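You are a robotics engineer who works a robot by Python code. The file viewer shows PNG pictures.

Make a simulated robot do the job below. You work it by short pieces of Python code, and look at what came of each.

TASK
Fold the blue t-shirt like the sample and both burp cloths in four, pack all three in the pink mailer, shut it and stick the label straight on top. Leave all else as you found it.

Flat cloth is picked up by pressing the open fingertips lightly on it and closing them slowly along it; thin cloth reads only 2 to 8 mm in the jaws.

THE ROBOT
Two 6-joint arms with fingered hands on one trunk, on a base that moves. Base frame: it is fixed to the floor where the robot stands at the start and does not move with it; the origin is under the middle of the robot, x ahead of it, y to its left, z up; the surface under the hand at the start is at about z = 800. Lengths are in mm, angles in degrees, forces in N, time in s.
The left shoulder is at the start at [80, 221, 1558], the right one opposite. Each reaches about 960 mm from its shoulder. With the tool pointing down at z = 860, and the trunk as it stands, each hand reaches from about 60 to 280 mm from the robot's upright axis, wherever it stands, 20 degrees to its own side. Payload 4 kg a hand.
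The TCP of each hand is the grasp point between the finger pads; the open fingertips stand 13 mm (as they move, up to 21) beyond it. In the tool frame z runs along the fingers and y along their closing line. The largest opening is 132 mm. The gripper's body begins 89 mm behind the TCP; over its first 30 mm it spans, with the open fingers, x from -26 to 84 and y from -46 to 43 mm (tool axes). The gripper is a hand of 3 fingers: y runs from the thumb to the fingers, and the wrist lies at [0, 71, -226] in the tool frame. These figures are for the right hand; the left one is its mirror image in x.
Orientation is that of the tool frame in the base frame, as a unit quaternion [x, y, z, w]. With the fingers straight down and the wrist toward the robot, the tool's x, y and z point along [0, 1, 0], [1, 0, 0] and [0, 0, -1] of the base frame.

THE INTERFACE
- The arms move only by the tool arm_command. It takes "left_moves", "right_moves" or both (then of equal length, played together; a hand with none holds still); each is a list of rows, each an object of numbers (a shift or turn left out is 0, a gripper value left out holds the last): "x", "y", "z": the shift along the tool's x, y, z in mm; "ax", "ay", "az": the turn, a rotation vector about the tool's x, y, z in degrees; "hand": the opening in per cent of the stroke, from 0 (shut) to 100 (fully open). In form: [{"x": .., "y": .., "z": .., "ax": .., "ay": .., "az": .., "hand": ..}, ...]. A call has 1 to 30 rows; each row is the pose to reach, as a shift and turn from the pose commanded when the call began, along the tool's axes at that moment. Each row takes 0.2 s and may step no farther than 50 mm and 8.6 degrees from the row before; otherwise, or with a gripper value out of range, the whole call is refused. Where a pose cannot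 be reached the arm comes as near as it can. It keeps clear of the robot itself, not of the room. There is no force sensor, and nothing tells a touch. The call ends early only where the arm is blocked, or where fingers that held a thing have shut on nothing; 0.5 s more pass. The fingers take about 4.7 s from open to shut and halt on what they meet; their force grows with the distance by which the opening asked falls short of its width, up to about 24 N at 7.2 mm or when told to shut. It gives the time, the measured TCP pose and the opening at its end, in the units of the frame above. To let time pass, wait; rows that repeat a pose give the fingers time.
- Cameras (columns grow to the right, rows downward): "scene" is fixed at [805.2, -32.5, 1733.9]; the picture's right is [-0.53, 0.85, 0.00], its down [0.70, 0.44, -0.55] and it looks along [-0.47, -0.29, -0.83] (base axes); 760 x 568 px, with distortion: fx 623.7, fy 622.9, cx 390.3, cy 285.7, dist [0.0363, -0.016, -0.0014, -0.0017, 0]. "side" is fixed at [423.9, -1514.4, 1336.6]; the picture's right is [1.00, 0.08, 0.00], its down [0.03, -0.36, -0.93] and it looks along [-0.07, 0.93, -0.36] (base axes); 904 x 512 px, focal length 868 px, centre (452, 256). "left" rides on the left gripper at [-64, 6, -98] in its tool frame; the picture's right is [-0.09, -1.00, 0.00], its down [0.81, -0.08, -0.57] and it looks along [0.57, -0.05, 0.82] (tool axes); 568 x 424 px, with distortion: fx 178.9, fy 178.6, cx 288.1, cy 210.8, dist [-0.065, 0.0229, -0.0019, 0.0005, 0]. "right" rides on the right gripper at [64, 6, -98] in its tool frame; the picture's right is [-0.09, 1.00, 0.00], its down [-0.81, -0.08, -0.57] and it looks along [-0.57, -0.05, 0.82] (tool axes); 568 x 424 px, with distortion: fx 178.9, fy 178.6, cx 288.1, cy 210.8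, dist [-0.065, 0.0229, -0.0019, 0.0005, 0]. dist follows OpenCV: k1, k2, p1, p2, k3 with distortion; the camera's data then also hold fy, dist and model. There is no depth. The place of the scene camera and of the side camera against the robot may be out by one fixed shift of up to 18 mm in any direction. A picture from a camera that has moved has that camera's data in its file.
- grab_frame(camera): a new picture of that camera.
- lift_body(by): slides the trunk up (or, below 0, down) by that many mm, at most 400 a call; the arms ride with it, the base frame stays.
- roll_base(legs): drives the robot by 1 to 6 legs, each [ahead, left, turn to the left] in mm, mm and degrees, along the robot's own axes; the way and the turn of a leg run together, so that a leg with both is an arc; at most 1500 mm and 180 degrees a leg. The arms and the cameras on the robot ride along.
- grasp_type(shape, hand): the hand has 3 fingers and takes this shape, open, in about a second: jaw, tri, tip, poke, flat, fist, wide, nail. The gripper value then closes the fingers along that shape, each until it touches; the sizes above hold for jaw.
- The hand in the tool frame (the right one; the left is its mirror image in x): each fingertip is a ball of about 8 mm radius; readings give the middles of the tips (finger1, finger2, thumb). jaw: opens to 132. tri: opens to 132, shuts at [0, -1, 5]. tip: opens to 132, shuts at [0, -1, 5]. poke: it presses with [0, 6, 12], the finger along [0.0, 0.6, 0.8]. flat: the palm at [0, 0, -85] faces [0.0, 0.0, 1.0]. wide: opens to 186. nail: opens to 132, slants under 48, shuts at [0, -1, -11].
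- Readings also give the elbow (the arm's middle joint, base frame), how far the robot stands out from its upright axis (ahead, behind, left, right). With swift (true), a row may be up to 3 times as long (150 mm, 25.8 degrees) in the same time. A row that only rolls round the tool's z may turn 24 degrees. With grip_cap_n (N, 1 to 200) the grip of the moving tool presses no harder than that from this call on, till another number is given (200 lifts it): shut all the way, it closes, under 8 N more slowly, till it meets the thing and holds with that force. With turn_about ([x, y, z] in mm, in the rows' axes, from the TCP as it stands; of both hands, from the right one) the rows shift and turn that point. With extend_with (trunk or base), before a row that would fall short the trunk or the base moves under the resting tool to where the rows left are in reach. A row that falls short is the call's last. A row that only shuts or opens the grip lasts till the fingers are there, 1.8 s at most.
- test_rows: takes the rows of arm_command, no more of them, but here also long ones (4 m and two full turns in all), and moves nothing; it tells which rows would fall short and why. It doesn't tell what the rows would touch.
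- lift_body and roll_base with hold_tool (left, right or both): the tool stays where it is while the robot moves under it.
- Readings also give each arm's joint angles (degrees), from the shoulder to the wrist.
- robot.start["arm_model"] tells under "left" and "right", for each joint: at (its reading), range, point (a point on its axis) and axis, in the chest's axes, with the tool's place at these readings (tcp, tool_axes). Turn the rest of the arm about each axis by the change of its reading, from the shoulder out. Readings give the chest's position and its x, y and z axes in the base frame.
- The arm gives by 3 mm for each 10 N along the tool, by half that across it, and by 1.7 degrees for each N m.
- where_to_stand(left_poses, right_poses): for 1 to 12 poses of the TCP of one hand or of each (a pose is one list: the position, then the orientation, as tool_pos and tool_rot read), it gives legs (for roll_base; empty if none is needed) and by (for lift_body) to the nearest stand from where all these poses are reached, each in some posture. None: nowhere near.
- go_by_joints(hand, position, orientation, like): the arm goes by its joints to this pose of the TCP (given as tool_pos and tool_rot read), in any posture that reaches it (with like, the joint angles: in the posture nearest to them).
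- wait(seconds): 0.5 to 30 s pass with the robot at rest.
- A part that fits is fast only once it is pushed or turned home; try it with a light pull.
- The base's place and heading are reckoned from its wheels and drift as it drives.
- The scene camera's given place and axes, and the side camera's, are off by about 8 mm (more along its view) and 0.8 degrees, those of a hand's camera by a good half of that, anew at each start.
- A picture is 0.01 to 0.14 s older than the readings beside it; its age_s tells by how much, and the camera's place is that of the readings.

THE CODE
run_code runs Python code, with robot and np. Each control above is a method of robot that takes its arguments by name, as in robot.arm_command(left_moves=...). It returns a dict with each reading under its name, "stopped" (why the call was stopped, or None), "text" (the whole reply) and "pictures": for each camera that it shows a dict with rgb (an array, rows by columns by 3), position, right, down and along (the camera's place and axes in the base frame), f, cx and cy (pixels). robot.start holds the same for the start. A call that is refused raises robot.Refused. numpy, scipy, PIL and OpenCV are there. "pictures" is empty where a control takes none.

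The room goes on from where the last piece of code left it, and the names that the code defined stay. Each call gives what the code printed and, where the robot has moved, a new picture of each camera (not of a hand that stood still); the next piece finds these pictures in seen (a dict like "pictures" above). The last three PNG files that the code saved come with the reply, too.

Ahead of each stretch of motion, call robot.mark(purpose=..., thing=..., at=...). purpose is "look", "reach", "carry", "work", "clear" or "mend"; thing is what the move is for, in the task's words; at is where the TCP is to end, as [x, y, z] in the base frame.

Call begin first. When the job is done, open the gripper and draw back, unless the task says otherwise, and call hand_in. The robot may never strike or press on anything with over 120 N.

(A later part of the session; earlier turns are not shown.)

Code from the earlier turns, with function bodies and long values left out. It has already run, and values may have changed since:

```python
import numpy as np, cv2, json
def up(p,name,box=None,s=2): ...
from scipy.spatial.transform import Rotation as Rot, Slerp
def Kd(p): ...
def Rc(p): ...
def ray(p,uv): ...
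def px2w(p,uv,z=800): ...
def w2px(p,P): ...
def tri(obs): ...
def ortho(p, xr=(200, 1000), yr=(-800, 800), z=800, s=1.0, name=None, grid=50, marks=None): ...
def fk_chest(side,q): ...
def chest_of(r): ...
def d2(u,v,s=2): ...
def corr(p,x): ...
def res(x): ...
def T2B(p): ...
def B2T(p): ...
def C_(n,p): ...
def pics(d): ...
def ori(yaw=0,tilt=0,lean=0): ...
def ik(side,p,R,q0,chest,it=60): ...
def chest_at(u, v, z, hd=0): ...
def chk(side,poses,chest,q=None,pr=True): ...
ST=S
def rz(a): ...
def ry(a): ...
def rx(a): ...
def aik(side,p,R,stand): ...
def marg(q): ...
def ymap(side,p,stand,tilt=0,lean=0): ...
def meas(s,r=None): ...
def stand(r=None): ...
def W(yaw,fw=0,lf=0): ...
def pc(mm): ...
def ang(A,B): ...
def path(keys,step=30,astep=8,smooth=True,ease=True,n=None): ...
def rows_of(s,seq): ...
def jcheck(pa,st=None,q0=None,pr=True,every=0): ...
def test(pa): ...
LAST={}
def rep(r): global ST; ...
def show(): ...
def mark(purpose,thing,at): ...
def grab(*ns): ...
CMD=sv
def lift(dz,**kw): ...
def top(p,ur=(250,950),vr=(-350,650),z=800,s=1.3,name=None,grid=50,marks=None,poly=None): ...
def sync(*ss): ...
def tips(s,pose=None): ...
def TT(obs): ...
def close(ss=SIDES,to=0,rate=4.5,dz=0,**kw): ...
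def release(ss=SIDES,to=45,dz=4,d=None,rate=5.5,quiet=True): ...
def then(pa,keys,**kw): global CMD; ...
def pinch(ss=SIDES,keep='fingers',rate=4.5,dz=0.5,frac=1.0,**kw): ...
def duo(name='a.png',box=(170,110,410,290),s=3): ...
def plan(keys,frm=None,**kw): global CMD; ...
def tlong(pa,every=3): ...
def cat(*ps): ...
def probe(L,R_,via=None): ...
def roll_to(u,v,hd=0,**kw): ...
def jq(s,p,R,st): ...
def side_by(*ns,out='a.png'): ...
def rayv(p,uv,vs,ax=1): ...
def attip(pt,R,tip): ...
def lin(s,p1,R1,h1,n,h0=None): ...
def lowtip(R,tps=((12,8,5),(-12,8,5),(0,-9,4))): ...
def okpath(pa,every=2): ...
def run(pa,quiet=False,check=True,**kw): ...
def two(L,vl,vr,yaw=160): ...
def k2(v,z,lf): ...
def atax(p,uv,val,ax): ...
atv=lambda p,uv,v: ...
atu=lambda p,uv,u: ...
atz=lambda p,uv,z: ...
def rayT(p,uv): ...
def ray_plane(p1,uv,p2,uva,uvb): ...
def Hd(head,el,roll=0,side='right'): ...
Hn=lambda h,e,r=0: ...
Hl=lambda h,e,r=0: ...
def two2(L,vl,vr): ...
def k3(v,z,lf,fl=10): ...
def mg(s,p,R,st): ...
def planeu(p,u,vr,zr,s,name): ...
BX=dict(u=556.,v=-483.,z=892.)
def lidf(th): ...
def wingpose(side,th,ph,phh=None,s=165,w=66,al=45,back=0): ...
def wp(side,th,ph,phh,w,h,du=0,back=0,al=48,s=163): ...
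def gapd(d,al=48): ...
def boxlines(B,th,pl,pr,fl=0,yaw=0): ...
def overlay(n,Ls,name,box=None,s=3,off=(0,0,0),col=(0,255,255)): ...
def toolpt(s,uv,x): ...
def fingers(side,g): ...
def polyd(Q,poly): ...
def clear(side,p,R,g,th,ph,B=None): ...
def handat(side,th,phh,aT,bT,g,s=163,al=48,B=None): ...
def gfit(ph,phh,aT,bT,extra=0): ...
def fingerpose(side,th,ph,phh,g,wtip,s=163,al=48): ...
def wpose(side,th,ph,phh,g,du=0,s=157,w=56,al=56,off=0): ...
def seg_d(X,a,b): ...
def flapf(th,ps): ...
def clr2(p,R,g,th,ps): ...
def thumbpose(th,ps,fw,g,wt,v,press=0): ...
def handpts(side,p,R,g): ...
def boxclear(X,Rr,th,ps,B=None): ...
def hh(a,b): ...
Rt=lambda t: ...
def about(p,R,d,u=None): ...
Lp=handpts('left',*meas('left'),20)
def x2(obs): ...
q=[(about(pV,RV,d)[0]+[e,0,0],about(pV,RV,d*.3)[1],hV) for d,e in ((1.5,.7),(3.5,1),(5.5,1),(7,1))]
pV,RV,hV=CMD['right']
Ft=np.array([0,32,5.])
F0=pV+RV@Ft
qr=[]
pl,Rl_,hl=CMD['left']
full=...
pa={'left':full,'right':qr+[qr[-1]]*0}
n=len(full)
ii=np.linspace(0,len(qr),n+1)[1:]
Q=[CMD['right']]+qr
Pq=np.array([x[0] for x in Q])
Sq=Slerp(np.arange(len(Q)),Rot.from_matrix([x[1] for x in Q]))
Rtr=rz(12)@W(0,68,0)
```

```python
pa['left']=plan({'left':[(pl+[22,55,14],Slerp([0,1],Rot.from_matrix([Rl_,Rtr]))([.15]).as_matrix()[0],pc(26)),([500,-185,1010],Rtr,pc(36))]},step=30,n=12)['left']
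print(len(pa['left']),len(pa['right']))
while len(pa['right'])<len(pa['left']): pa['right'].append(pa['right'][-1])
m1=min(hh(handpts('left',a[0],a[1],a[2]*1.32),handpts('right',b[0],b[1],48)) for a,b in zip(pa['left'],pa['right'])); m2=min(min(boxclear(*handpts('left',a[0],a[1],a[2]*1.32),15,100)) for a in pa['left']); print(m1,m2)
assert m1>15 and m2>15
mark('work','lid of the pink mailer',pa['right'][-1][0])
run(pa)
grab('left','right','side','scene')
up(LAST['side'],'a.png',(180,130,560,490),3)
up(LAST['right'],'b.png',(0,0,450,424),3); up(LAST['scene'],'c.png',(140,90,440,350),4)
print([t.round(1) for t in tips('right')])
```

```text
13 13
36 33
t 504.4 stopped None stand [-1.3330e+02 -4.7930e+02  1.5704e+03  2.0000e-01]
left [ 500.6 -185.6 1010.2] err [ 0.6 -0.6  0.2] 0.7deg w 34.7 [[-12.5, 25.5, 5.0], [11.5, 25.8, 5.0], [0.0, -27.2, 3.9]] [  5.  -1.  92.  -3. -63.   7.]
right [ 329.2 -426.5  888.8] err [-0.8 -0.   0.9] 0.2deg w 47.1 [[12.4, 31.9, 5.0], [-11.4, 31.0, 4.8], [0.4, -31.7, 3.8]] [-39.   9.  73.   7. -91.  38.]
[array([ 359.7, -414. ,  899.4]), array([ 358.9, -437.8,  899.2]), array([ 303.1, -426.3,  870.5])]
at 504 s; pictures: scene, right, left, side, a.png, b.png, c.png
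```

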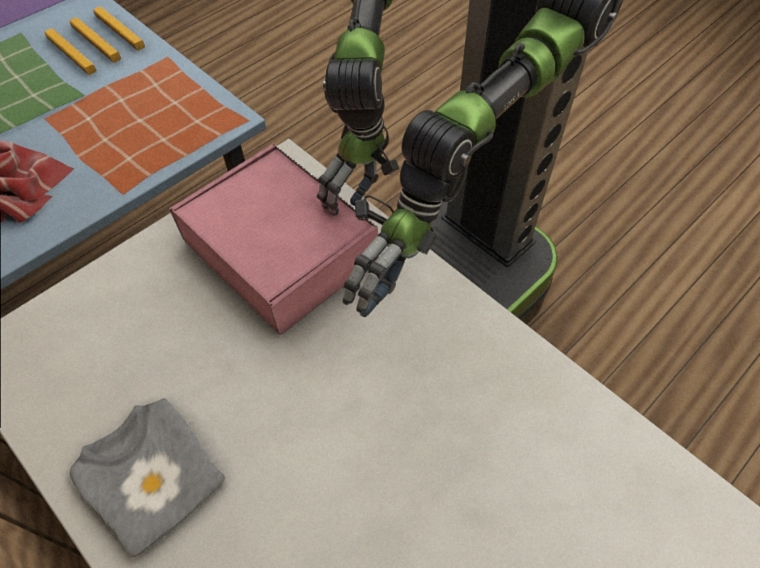

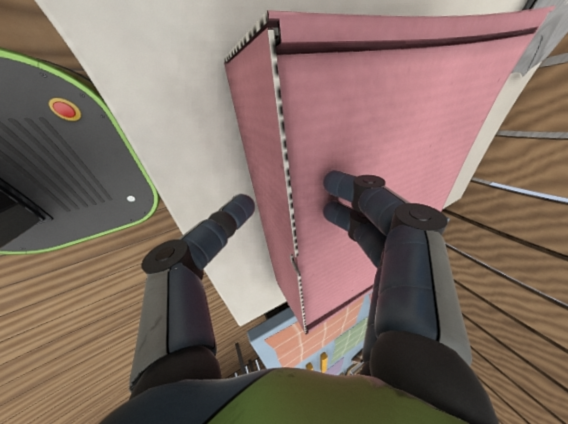

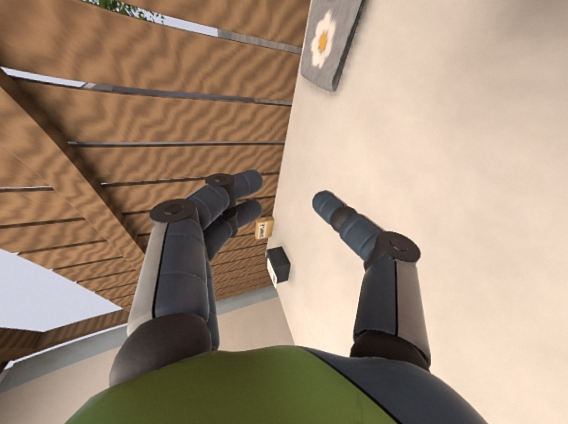

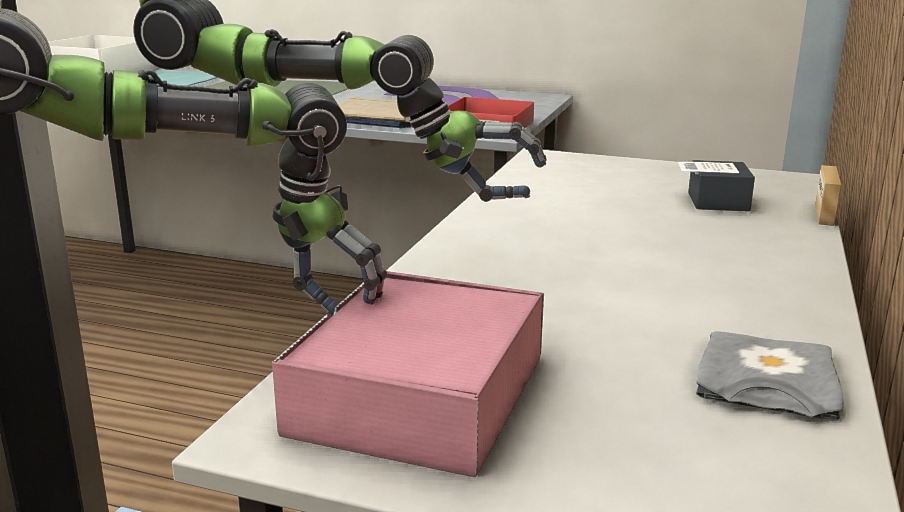

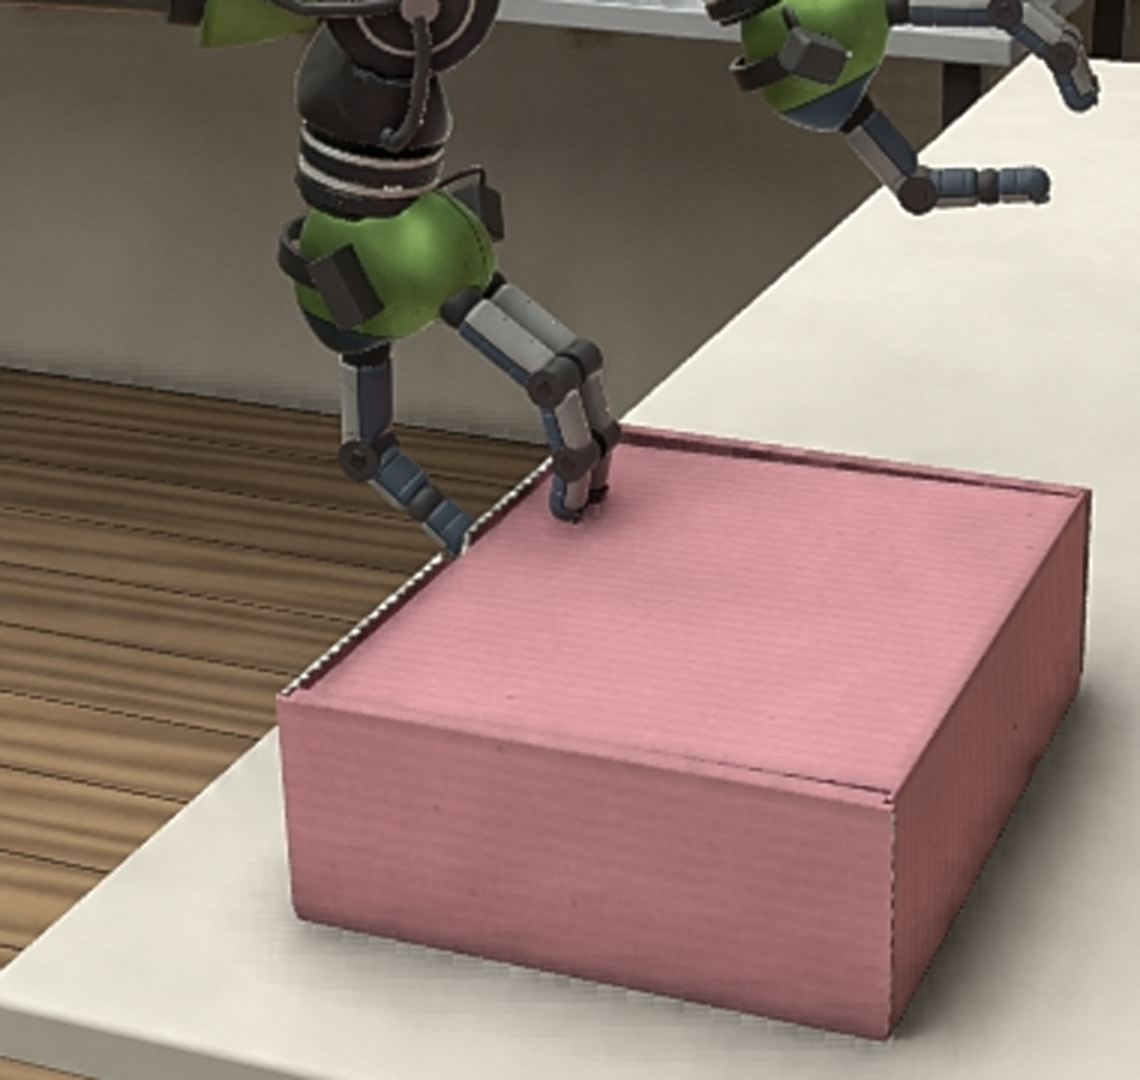

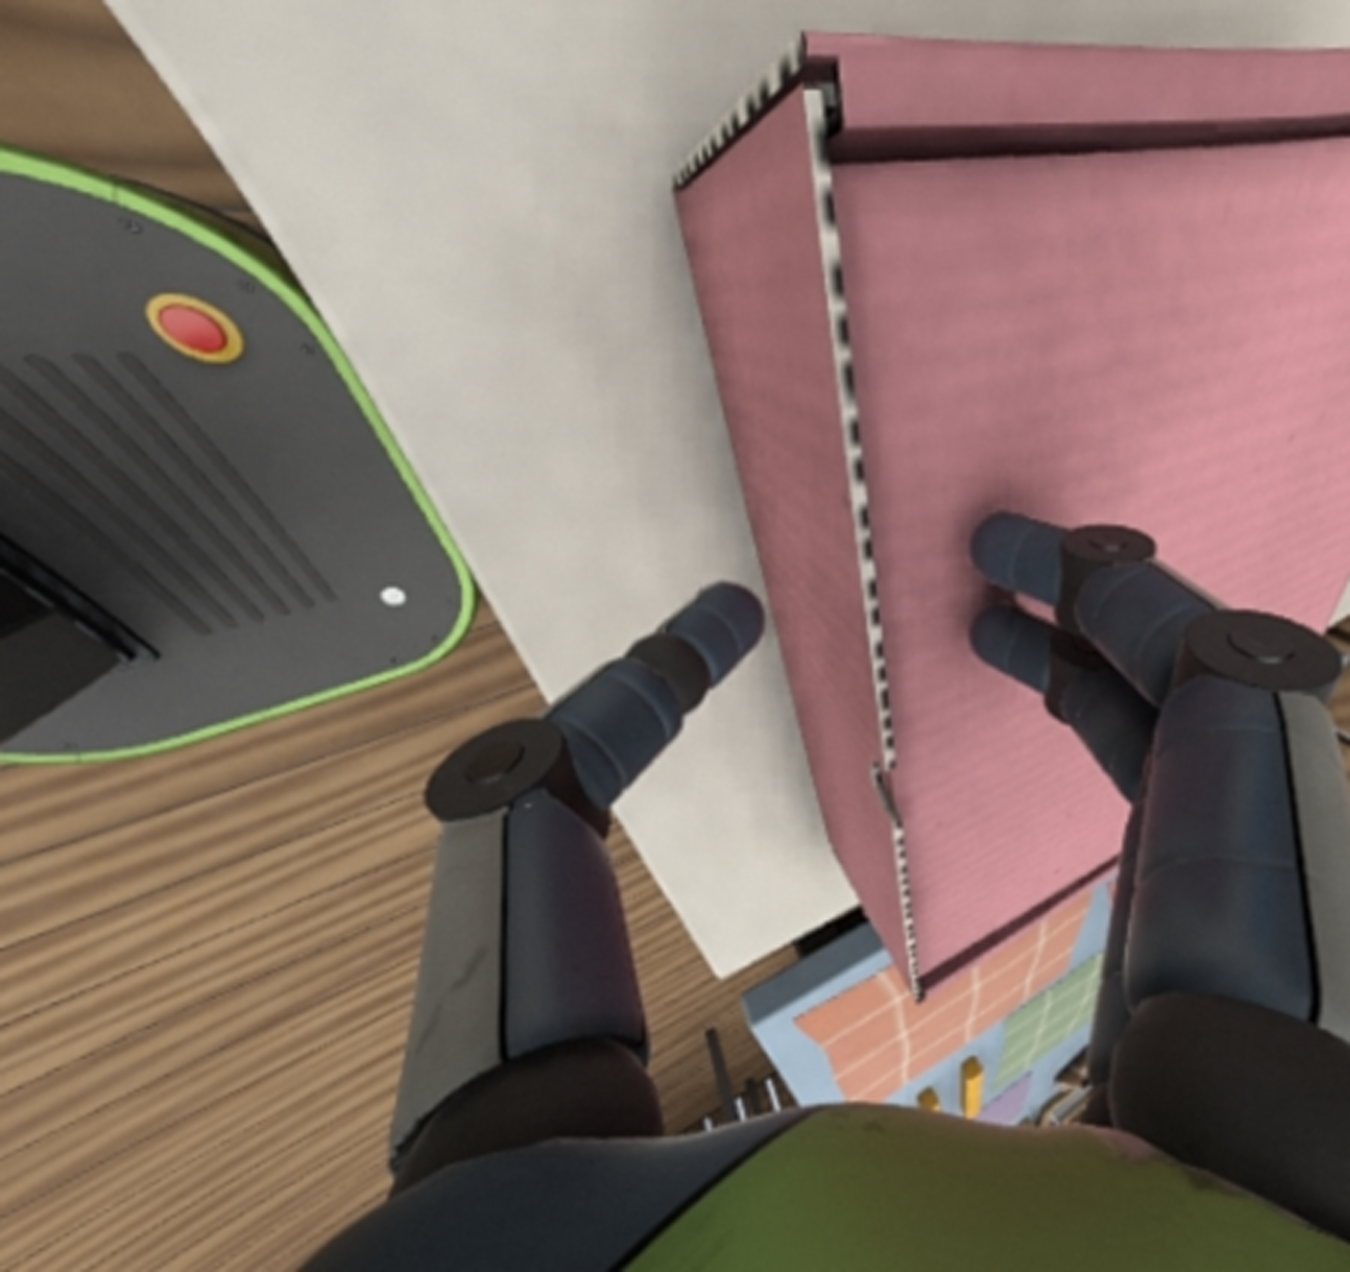

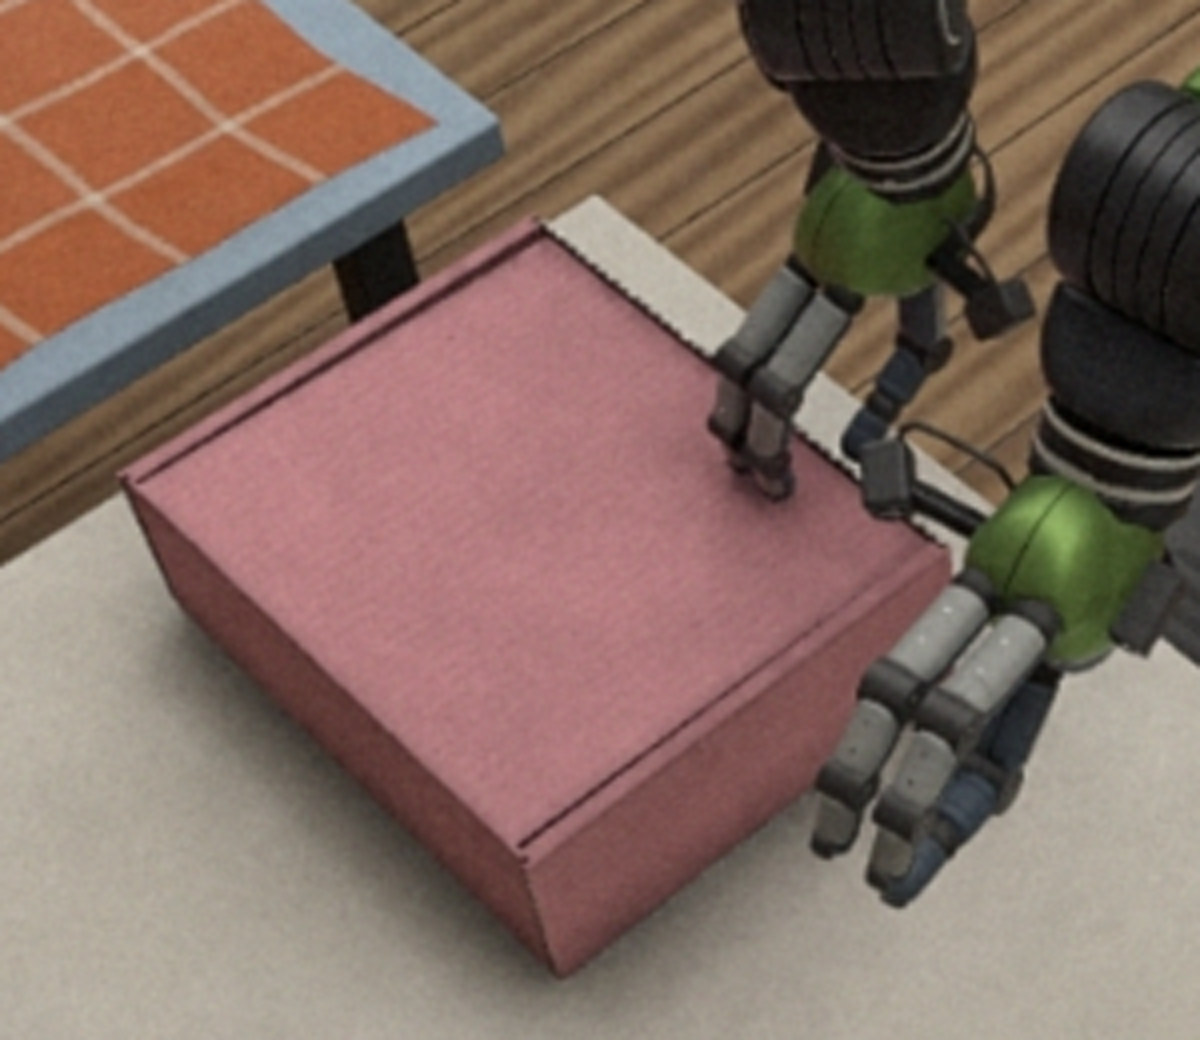

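```python
def Rside(fw,lf=0):
    z=np.array([np.sin(np.radians(fw)),0,-np.cos(np.radians(fw))]); y=np.array([0,-1.,0]); return rx(lf)@np.c_[np.cross(y,z),y,z]
st=stand()
for fw in (10,15,20,30): print(fw,jq('right',np.array([488,-479,906.]),Rside(fw),st))
print('wait',jq('right',np.array([450,-590,990.]),Rside(35),st))
print('left place',jq('left',np.array([400,-479,910.]),W(0,45,0),st))
for su,sv in((0,80),(20,90),(10,150)): print('pick',su,sv,[jq('left',np.array([672,455,872.]),rz(13)@W(0,fw,0),(su,sv,1570,0)) for fw in(60,72)])
pV,RV,hV=CMD['right']; Sl=Slerp([0,1],Rot.from_matrix([RV,Rside(35)]))
pa=plan({'right':[(pV+[-3,0,22],RV,hV),(pV+[5,-20,72],Sl([.2]).as_matrix()[0],hV),([450,-590,990],Rside(35),pc(36))]},step=30)
print(min(min(boxclear(*handpts('right',a[0],a[1],a[2]*1.32),0,90)) for a in pa['right'][2:]))
jcheck(pa)
mark('clear','lid of the pink mailer',pa['right'][-1][0])
run(pa)
grab('left','right','side','scene')
up(LAST['side'],'a.png',(180,130,560,490),3); up(LAST['scene'],'c.png',(140,90,440,350),4)
```

```text
10 (array([-16.,  26.,  49.,  42., -61.,  87.]), 37)
15 (array([-17.,  22.,  54.,  41., -57.,  85.]), 48)
20 (array([-18.,  19.,  58.,  41., -54.,  83.]), 57)
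30 (array([-19.,  14.,  63.,  43., -45.,  76.]), 70)
wait (array([ -6.,  -1.,  94.,  42., -62.,  73.]), 177)
left place (array([-33.,   5.,  77.,  -3., -79.,  33.]), 113)
pick 0 80 [(array([ 15.,  19.,  45.,   1., -45.,  -3.]), 30), (array([ 15.,  17.,  40.,   3., -26.,  -5.]), 22)]
pick 20 90 [(array([ 15.,  14.,  53.,   1., -47.,  -2.]), 44), (array([ 15.,  12.,  48.,   2., -28.,  -3.]), 35)]
pick 10 150 [(array([  6.,  14.,  53.,  -3., -47.,   8.]), 45), (array([  6.,  12.,  48.,  -8., -29.,  13.]), 35)]
36
right 14 rows; reach margin 107 joint margin 19 (row 2) max jump 7 end [ -6.  -1.  94.  42. -62.  73.]
t 507.7 stopped None stand [-1.3330e+02 -4.7930e+02  1.5704e+03  2.0000e-01]
left [ 500.4 -186.2 1010.3] err [ 0.4 -1.2  0.3] 0.7deg w 34.7 [[-12.5, 25.5, 5.0], [11.5, 25.8, 5.0], [0.0, -27.2, 3.9]] [  5.  -1.  92.  -3. -63.   7.]
right [ 450.3 -590.4  990.6] err [ 0.3 -0.4  0.6] 0.1deg w 34.7 [[12.1, 26.4, 6.6], [-11.2, 26.8, 6.1], [0.3, -28.3, 5.5]] [ -6.  -1.  94.  42. -62.  73.]
at 508 s; pictures: scene, right, side, a.png, c.png
```

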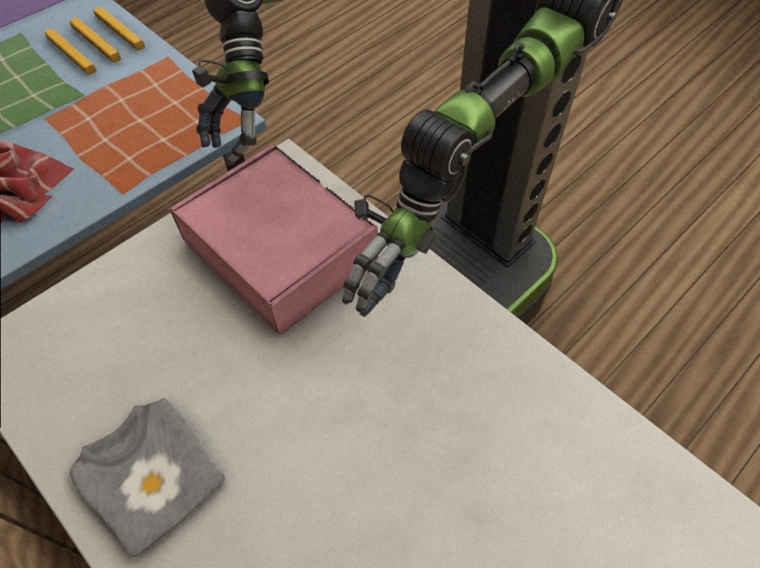

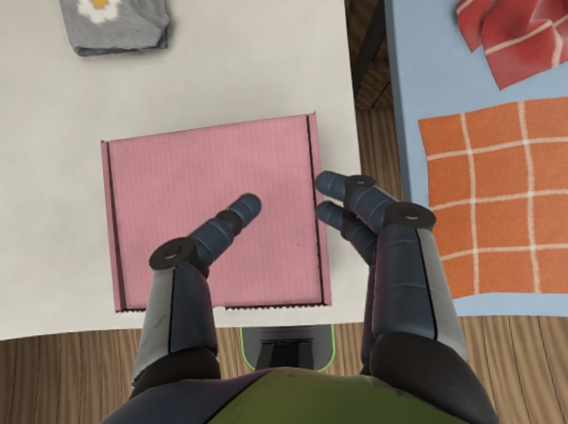

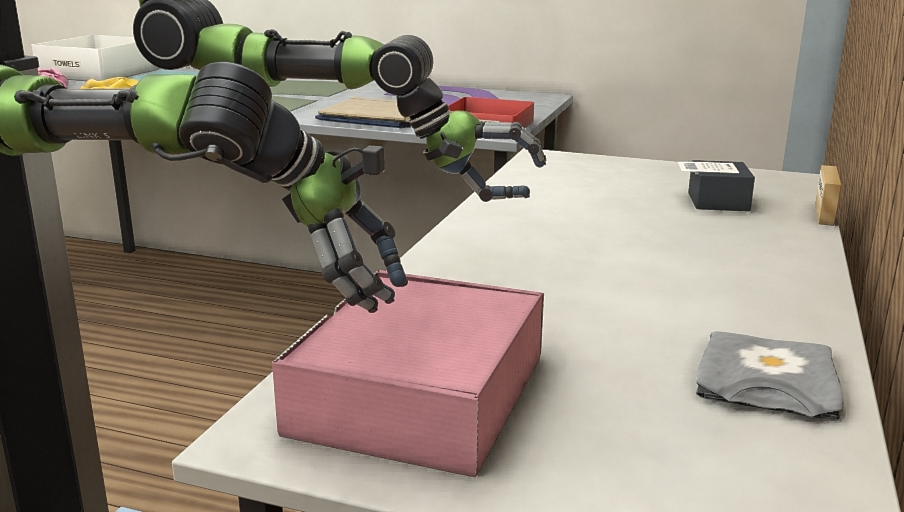

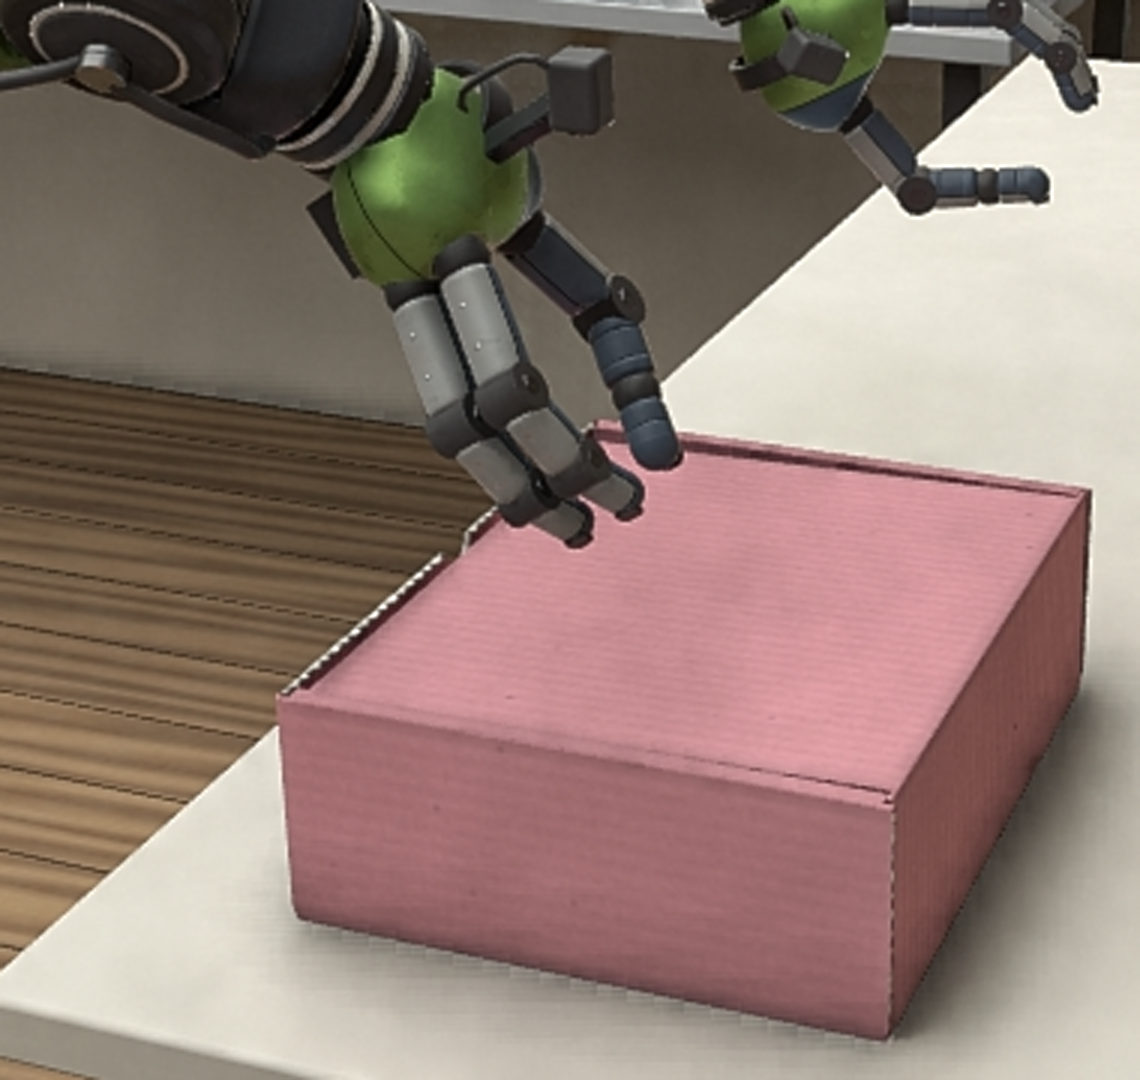

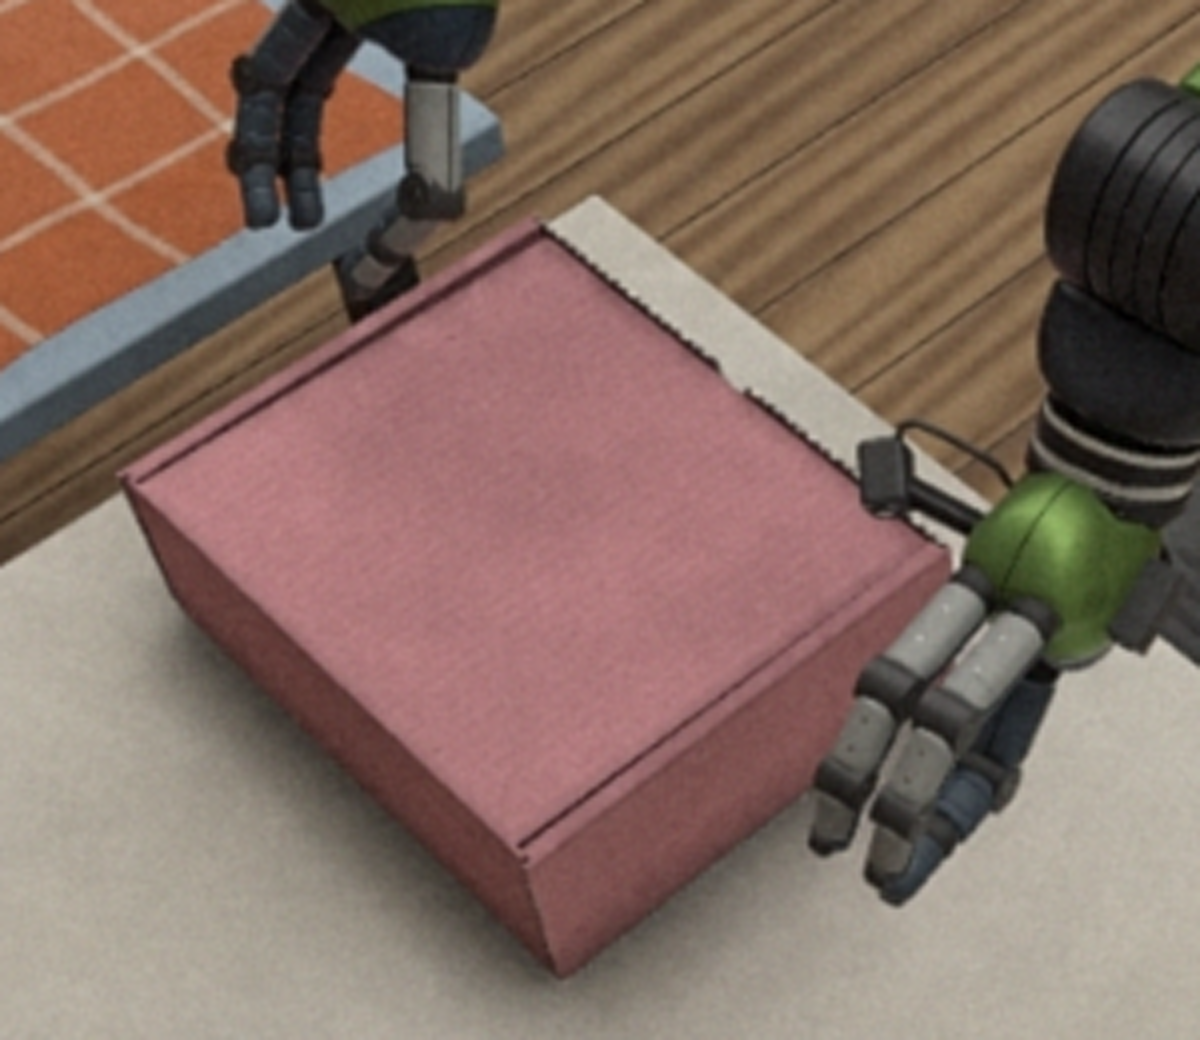

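```python
SHUT={k:dict(LAST[k]) for k in('side','scene','right')}
for n,uv in (('fl',(101,141.5)),('fr',(316,113)),('nr',(331,305)),('nl',(115,311))): print(n,atz(LAST['right'],uv,891))
mark('reach','label',[643,444,1010])
roll_to(10,150,0)
grab('left','right','side','scene')
up(LAST['left'],'a.png',(180,60,568,400),3); up(LAST['side'],'b.png',(520,40,860,260),4)
```

```text
fl [ 561.9 -335.5  891. ]
fr [ 564.7 -625.5  891. ]
nr [ 328.7 -625.2  891. ]
nl [ 330.3 -335.5  891. ]
t 511.6 stopped None stand [ 1.5000e+01  1.3730e+02  1.5704e+03 -4.0000e-01]
left [ 649.3  424.2 1011.2] err [ 0.4 -1.2  0.3] 0.3deg w 34.7 [[-12.5, 25.5, 5.0], [11.5, 25.8, 5.0], [0.0, -27.2, 3.9]] [  5.  -1.  92.  -3. -63.   7.]
right [597.   19.9 990.4] err [ 0.3 -0.4  0.6] 0.4deg w 35.6 [[12.1, 26.4, 6.6], [-11.9, 26.0, 5.0], [0.3, -28.3, 5.5]] [ -6.  -1.  95.  42. -62.  73.]
at 512 s; pictures: scene, right, left, side, a.png, b.png
```

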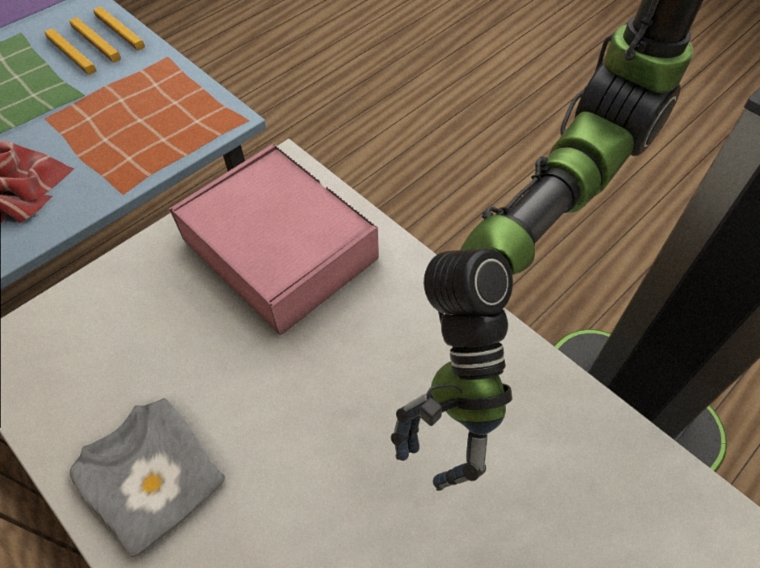

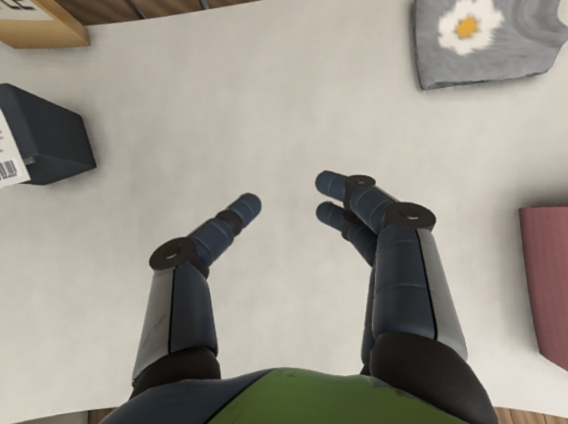

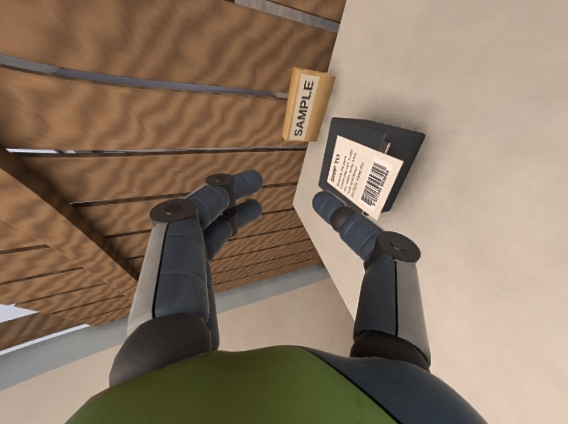

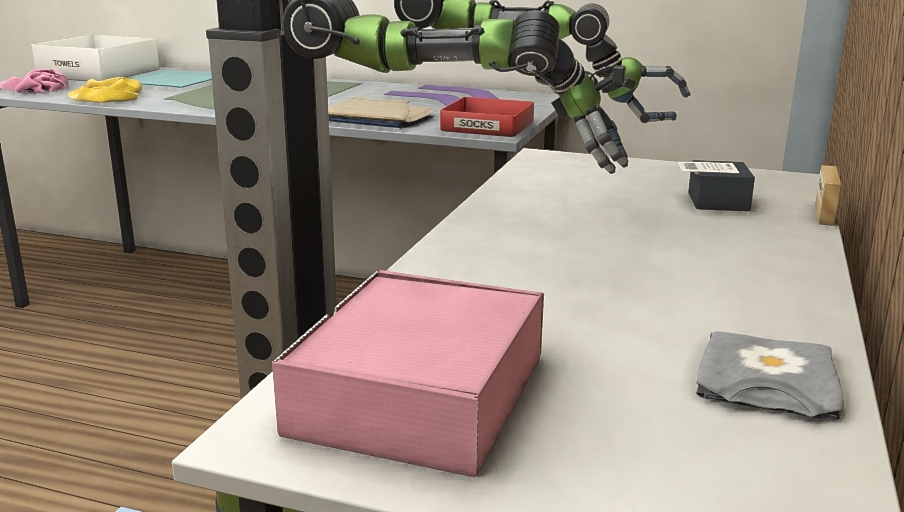

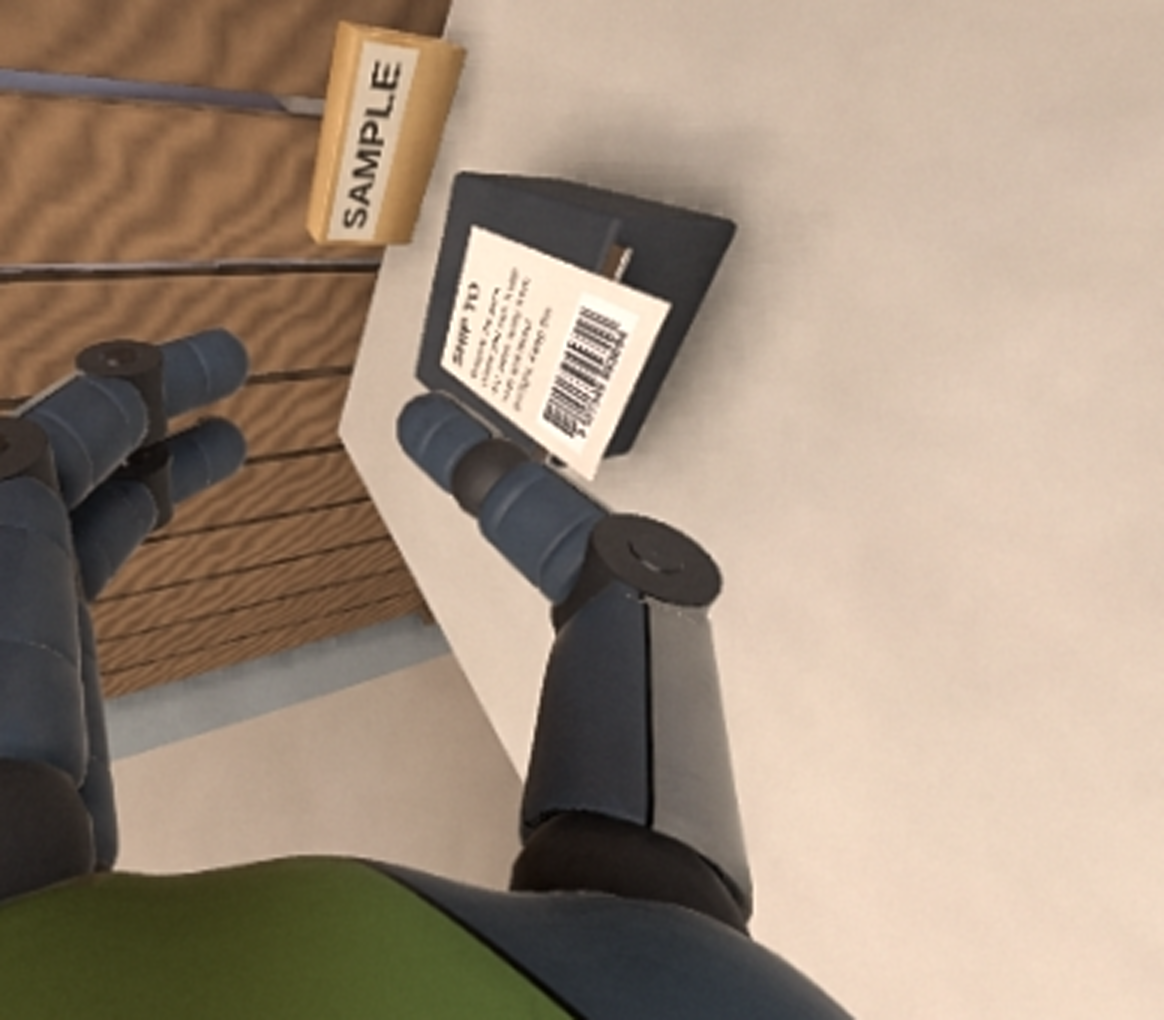

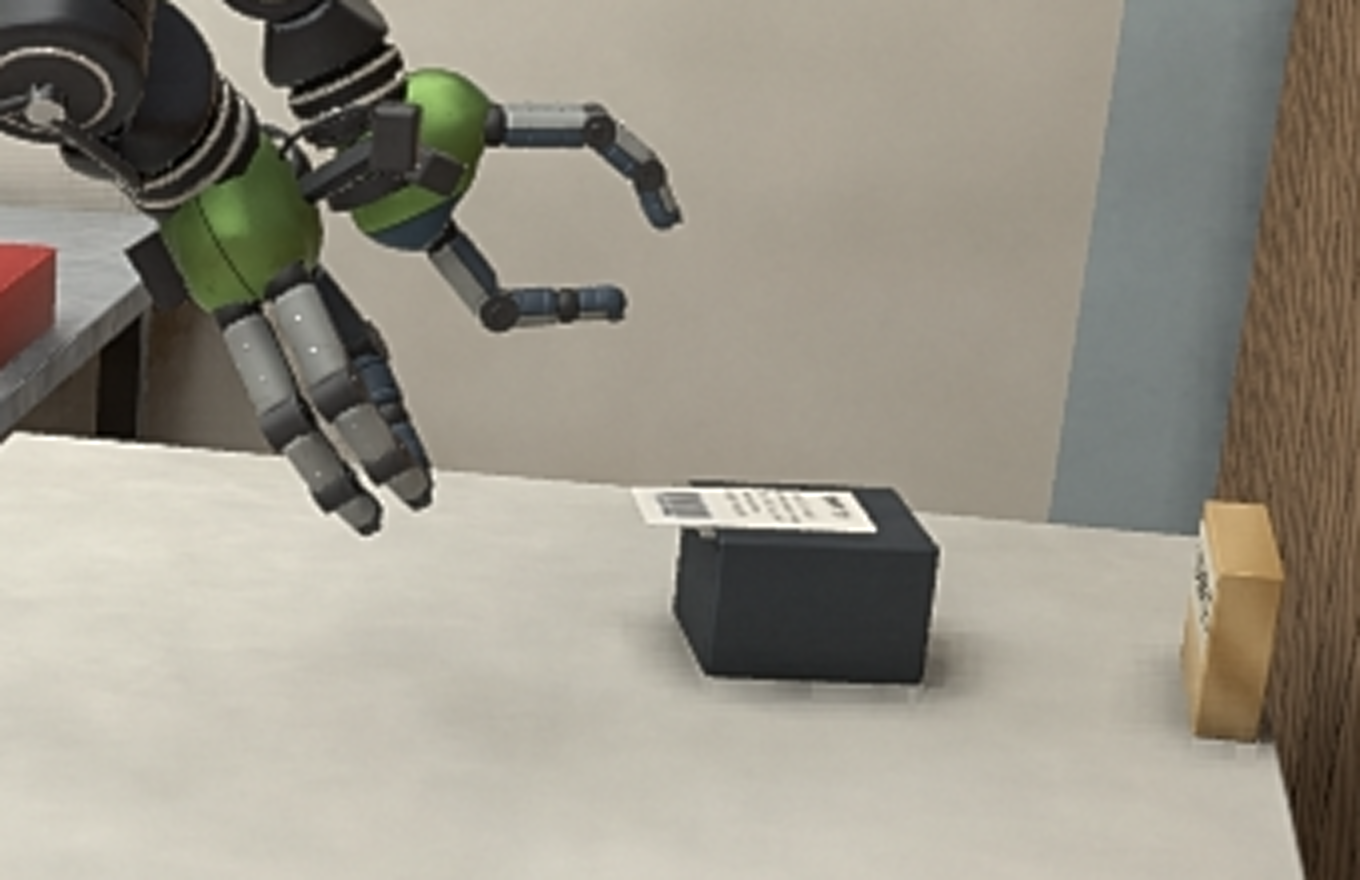

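```python
up(LAST['left'],'a.png',(310,110,440,230),9); up(LAST['right'],'b.png',(0,70,120,200),8)
c_={'fr':(471,226),'nr':(671,304),'nl':(592,479),'fl':(440,365)}
for z in (866,872,878):
    Pz={k:atz(LAST['left'],(180+x/3-.33,60+y/3-.33),z) for k,(x,y) in c_.items()}; print(z,Pz,[np.linalg.norm(Pz[a]-Pz[b]).round(1) for a,b in(('fr','nr'),('nr','nl'),('nl','fl'),('fl','fr'))])
print('disp foot',atz(LAST['left'],(180+737/3,60+222/3),800),atz(LAST['left'],(180+628/3,60+455/3),800))
L1pic=dict(LAST['left']); R1pic=dict(LAST['right'])
```

```text
866 {'fr': array([802. , 442.2, 866. ]), 'nr': array([682.3, 415. , 866. ]), 'nl': array([665.6, 490.8, 866. ]), 'fl': array([784.5, 520.1, 866. ])} [np.float64(122.8), np.float64(77.6), np.float64(122.5), np.float64(79.8)]
872 {'fr': array([794.7, 439. , 872. ]), 'nr': array([678.8, 412.7, 872. ]), 'nl': array([662.6, 486.1, 872. ]), 'fl': array([777.7, 514.4, 872. ])} [np.float64(118.8), np.float64(75.2), np.float64(118.5), np.float64(77.3)]
878 {'fr': array([787.4, 435.8, 878. ]), 'nr': array([675.3, 410.3, 878. ]), 'nl': array([659.7, 481.3, 878. ]), 'fl': array([771. , 508.7, 878. ])} [np.float64(115.0), np.float64(72.7), np.float64(114.6), np.float64(74.7)]
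disp foot [716.3 399.1 800. ] [689.5 514.9 800. ]
at 512 s; pictures: a.png, b.png
```

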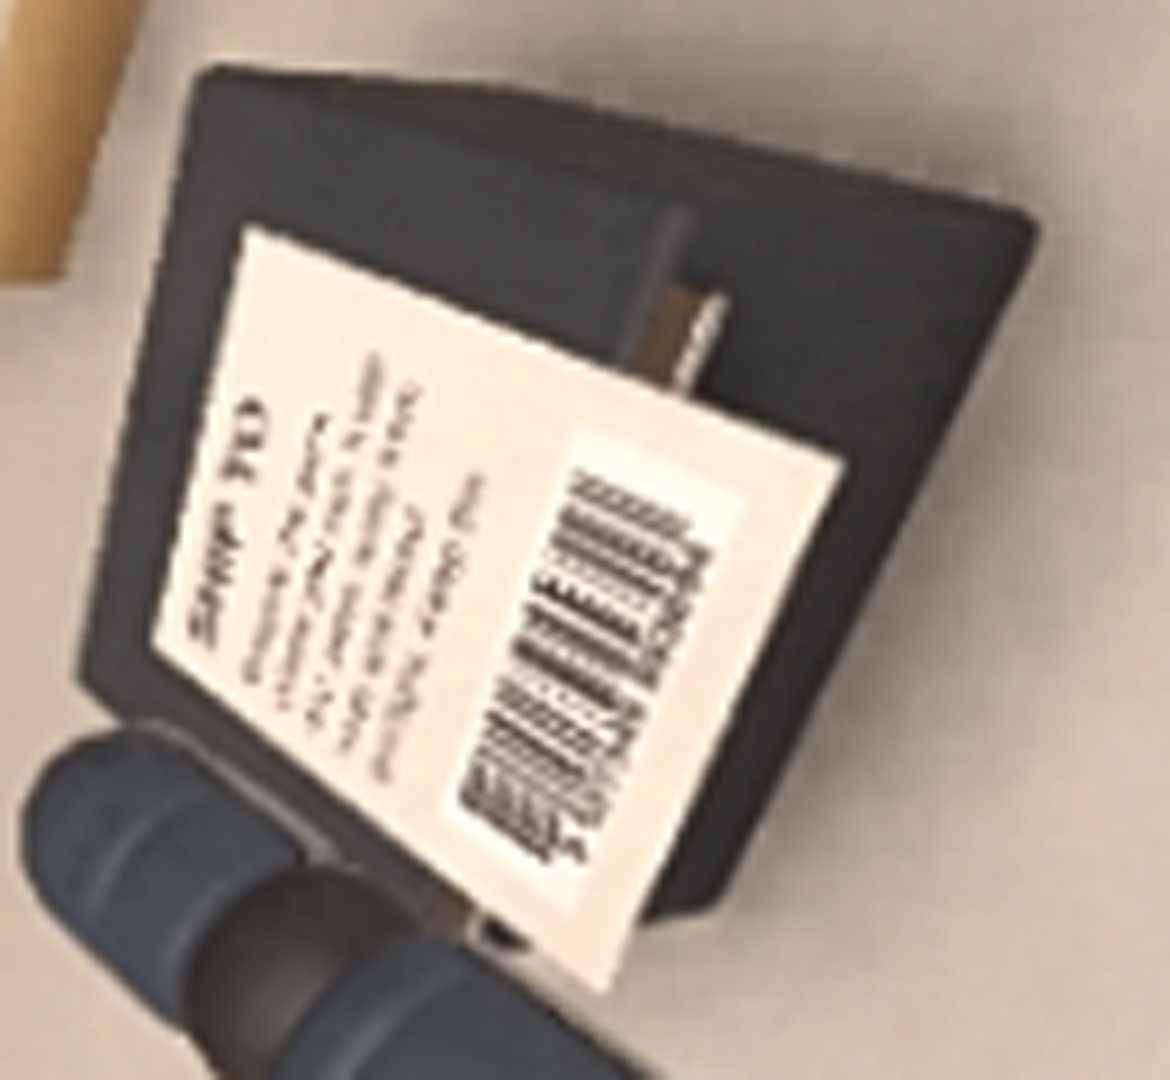

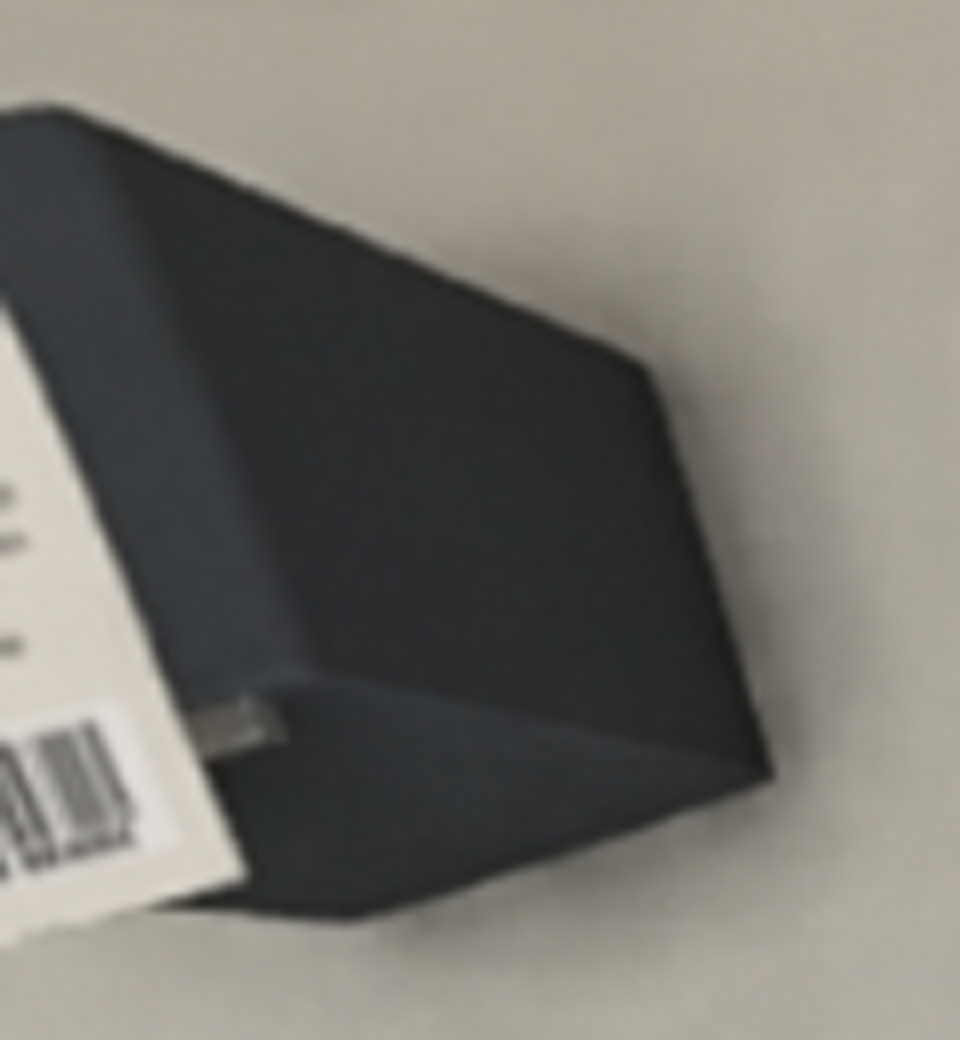

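```python
fl_=lambda x,y:(310+(x+.5)/9-.5,110+(y+.5)/9-.5); fr_=lambda x,y:((x+.5)/8-.5,70+(y+.5)/8-.5)
print('nr',TT([(L1pic,fl_(848,462)),(R1pic,fr_(250,878))]))
print('foot',TT([(L1pic,fl_(1042,218)),(R1pic,fr_(776,776))]))
print('top corner',TT([(L1pic,fl_(690,205)),(R1pic,fr_(312,672))]))
print('lip',TT([(L1pic,fl_(728,292)),(R1pic,fr_(280,735))]))
cz={'fr':(243,226),'nr':(848,462),'nl':(606,996),'fl':(150,643)}
for z in (870,873):
    Pz={k:atz(L1pic,fl_(*v),z) for k,v in cz.items()}; print(Pz)
    for a,b in (('nr','fr'),('nl','fl'),('nr','nl'),('fr','fl')): d=Pz[b]-Pz[a]; print(a,b,np.linalg.norm(d).round(1),np.degrees(np.arctan2(d[1],d[0])).round(1))
print('lip',atz(L1pic,fl_(728,292),866),atz(L1pic,fl_(480,950),866))
```

```text
nr (array([675.4, 411.3, 872.3]), [2.5, 2.5])
foot (array([713.5, 398.2, 800.2]), [2.8, 2.8])
top corner (array([713.4, 398.8, 870.6]), [2.5, 2.5])
lip (array([701.6, 404.1, 871.6]), [2.4, 2.4])
{'fr': array([797.6, 439.8, 870. ]), 'nr': array([679.6, 413.1, 870. ]), 'nl': array([663. , 488.7, 870. ]), 'fl': array([780.6, 516. , 870. ])}
nr fr 121.0 12.7
nl fl 120.7 13.1
nr nl 77.4 102.4
fr fl 78.1 102.6
{'fr': array([794. , 438.2, 873. ]), 'nr': array([677.9, 412. , 873. ]), 'nl': array([661.5, 486.3, 873. ]), 'fl': array([777.2, 513.2, 873. ])}
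nr fr 119.0 12.7
nl fl 118.8 13.1
nr nl 76.1 102.4
fr fl 76.9 102.6
lip [708.6 407.  866. ] [685.9 504.5 866. ]
at 512 s; pictures: none, as the robot has not moved
```

```python
LA=rz(12.7)@np.array([1.,0,0]); LE=np.array([669.5,449.5,871.5]); Rp=rz(12.7)@W(0,80,0)
tcp_=lambda a,dz=0: LE+a*LA+[0,0,dz]-Rp@np.array([0,-.5,4.5])
Rm=Slerp([0,1],Rot.from_matrix([CMD['left'][1],Rp]))([.6]).as_matrix()[0]
pa=plan({'left':[(tcp_(-28,50),Rm,pc(30)),(tcp_(-22,6),Rp,pc(26)),(tcp_(-5,0),Rp,pc(24)),(tcp_(11.5,0),Rp,pc(24))]},step=22)
for p,R,h in pa['left']:
    t=p+R@[0,-(9+h*.66),4.3]; k=p+R@[0,-52,-41]; print(p.round(0),round((t-LE)@LA),round(t[2]-LE[2]),round(k[2]-11))
jcheck(pa)
mark('reach','label',pa['left'][-1][0])
run(pa)
grab('left','right','side')
up(LAST['left'],'a.png',(160,40,460,300),4); up(LAST['side'],'b.png',(560,100,780,240),6)
print([np.round([(t-LE)@LA,t[2]-LE[2]],1) for t in tips('left')])
```

```text
[ 646.  428. 1001.] -33 103 956
[642. 434. 980.] -35 83 934
[639. 438. 960.] -35 63 912
[638. 441. 939.] -35 43 889
[638. 443. 918.] -34 22 866
[640. 443. 894.] -31 -1 840
[645. 444. 877.] -25 -16 822
[666. 449. 873.] -3 -20 818
[676. 451. 873.] 8 -20 818
left 9 rows; reach margin 22 joint margin 39 (row 8) max jump 9 end [  8.  13.  41. -14. -14.  18.]
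t 513.9 stopped None stand [ 1.5000e+01  1.3760e+02  1.5704e+03 -4.0000e-01]
left [676.4 451.4 872.2] err [-0.1  0.3 -0.6] 0.4deg w 22.9 [[-11.9, 19.0, 5.3], [12.0, 19.2, 5.4], [-0.5, -21.3, 4.4]] [  8.  13.  41. -13. -14.  16.]
right [597.2  21.7 990.7] err [0.5 1.4 0.9] 0.4deg w 35.6 [[12.1, 26.4, 6.6], [-11.9, 26.0, 5.0], [0.3, -28.3, 5.5]] [ -6.  -1.  95.  42. -62.  73.]
[array([15.7, 18.5]), array([15.9, 18.6]), array([  7.7, -21. ])]
at 514 s; pictures: scene, left, side, a.png, b.png
```

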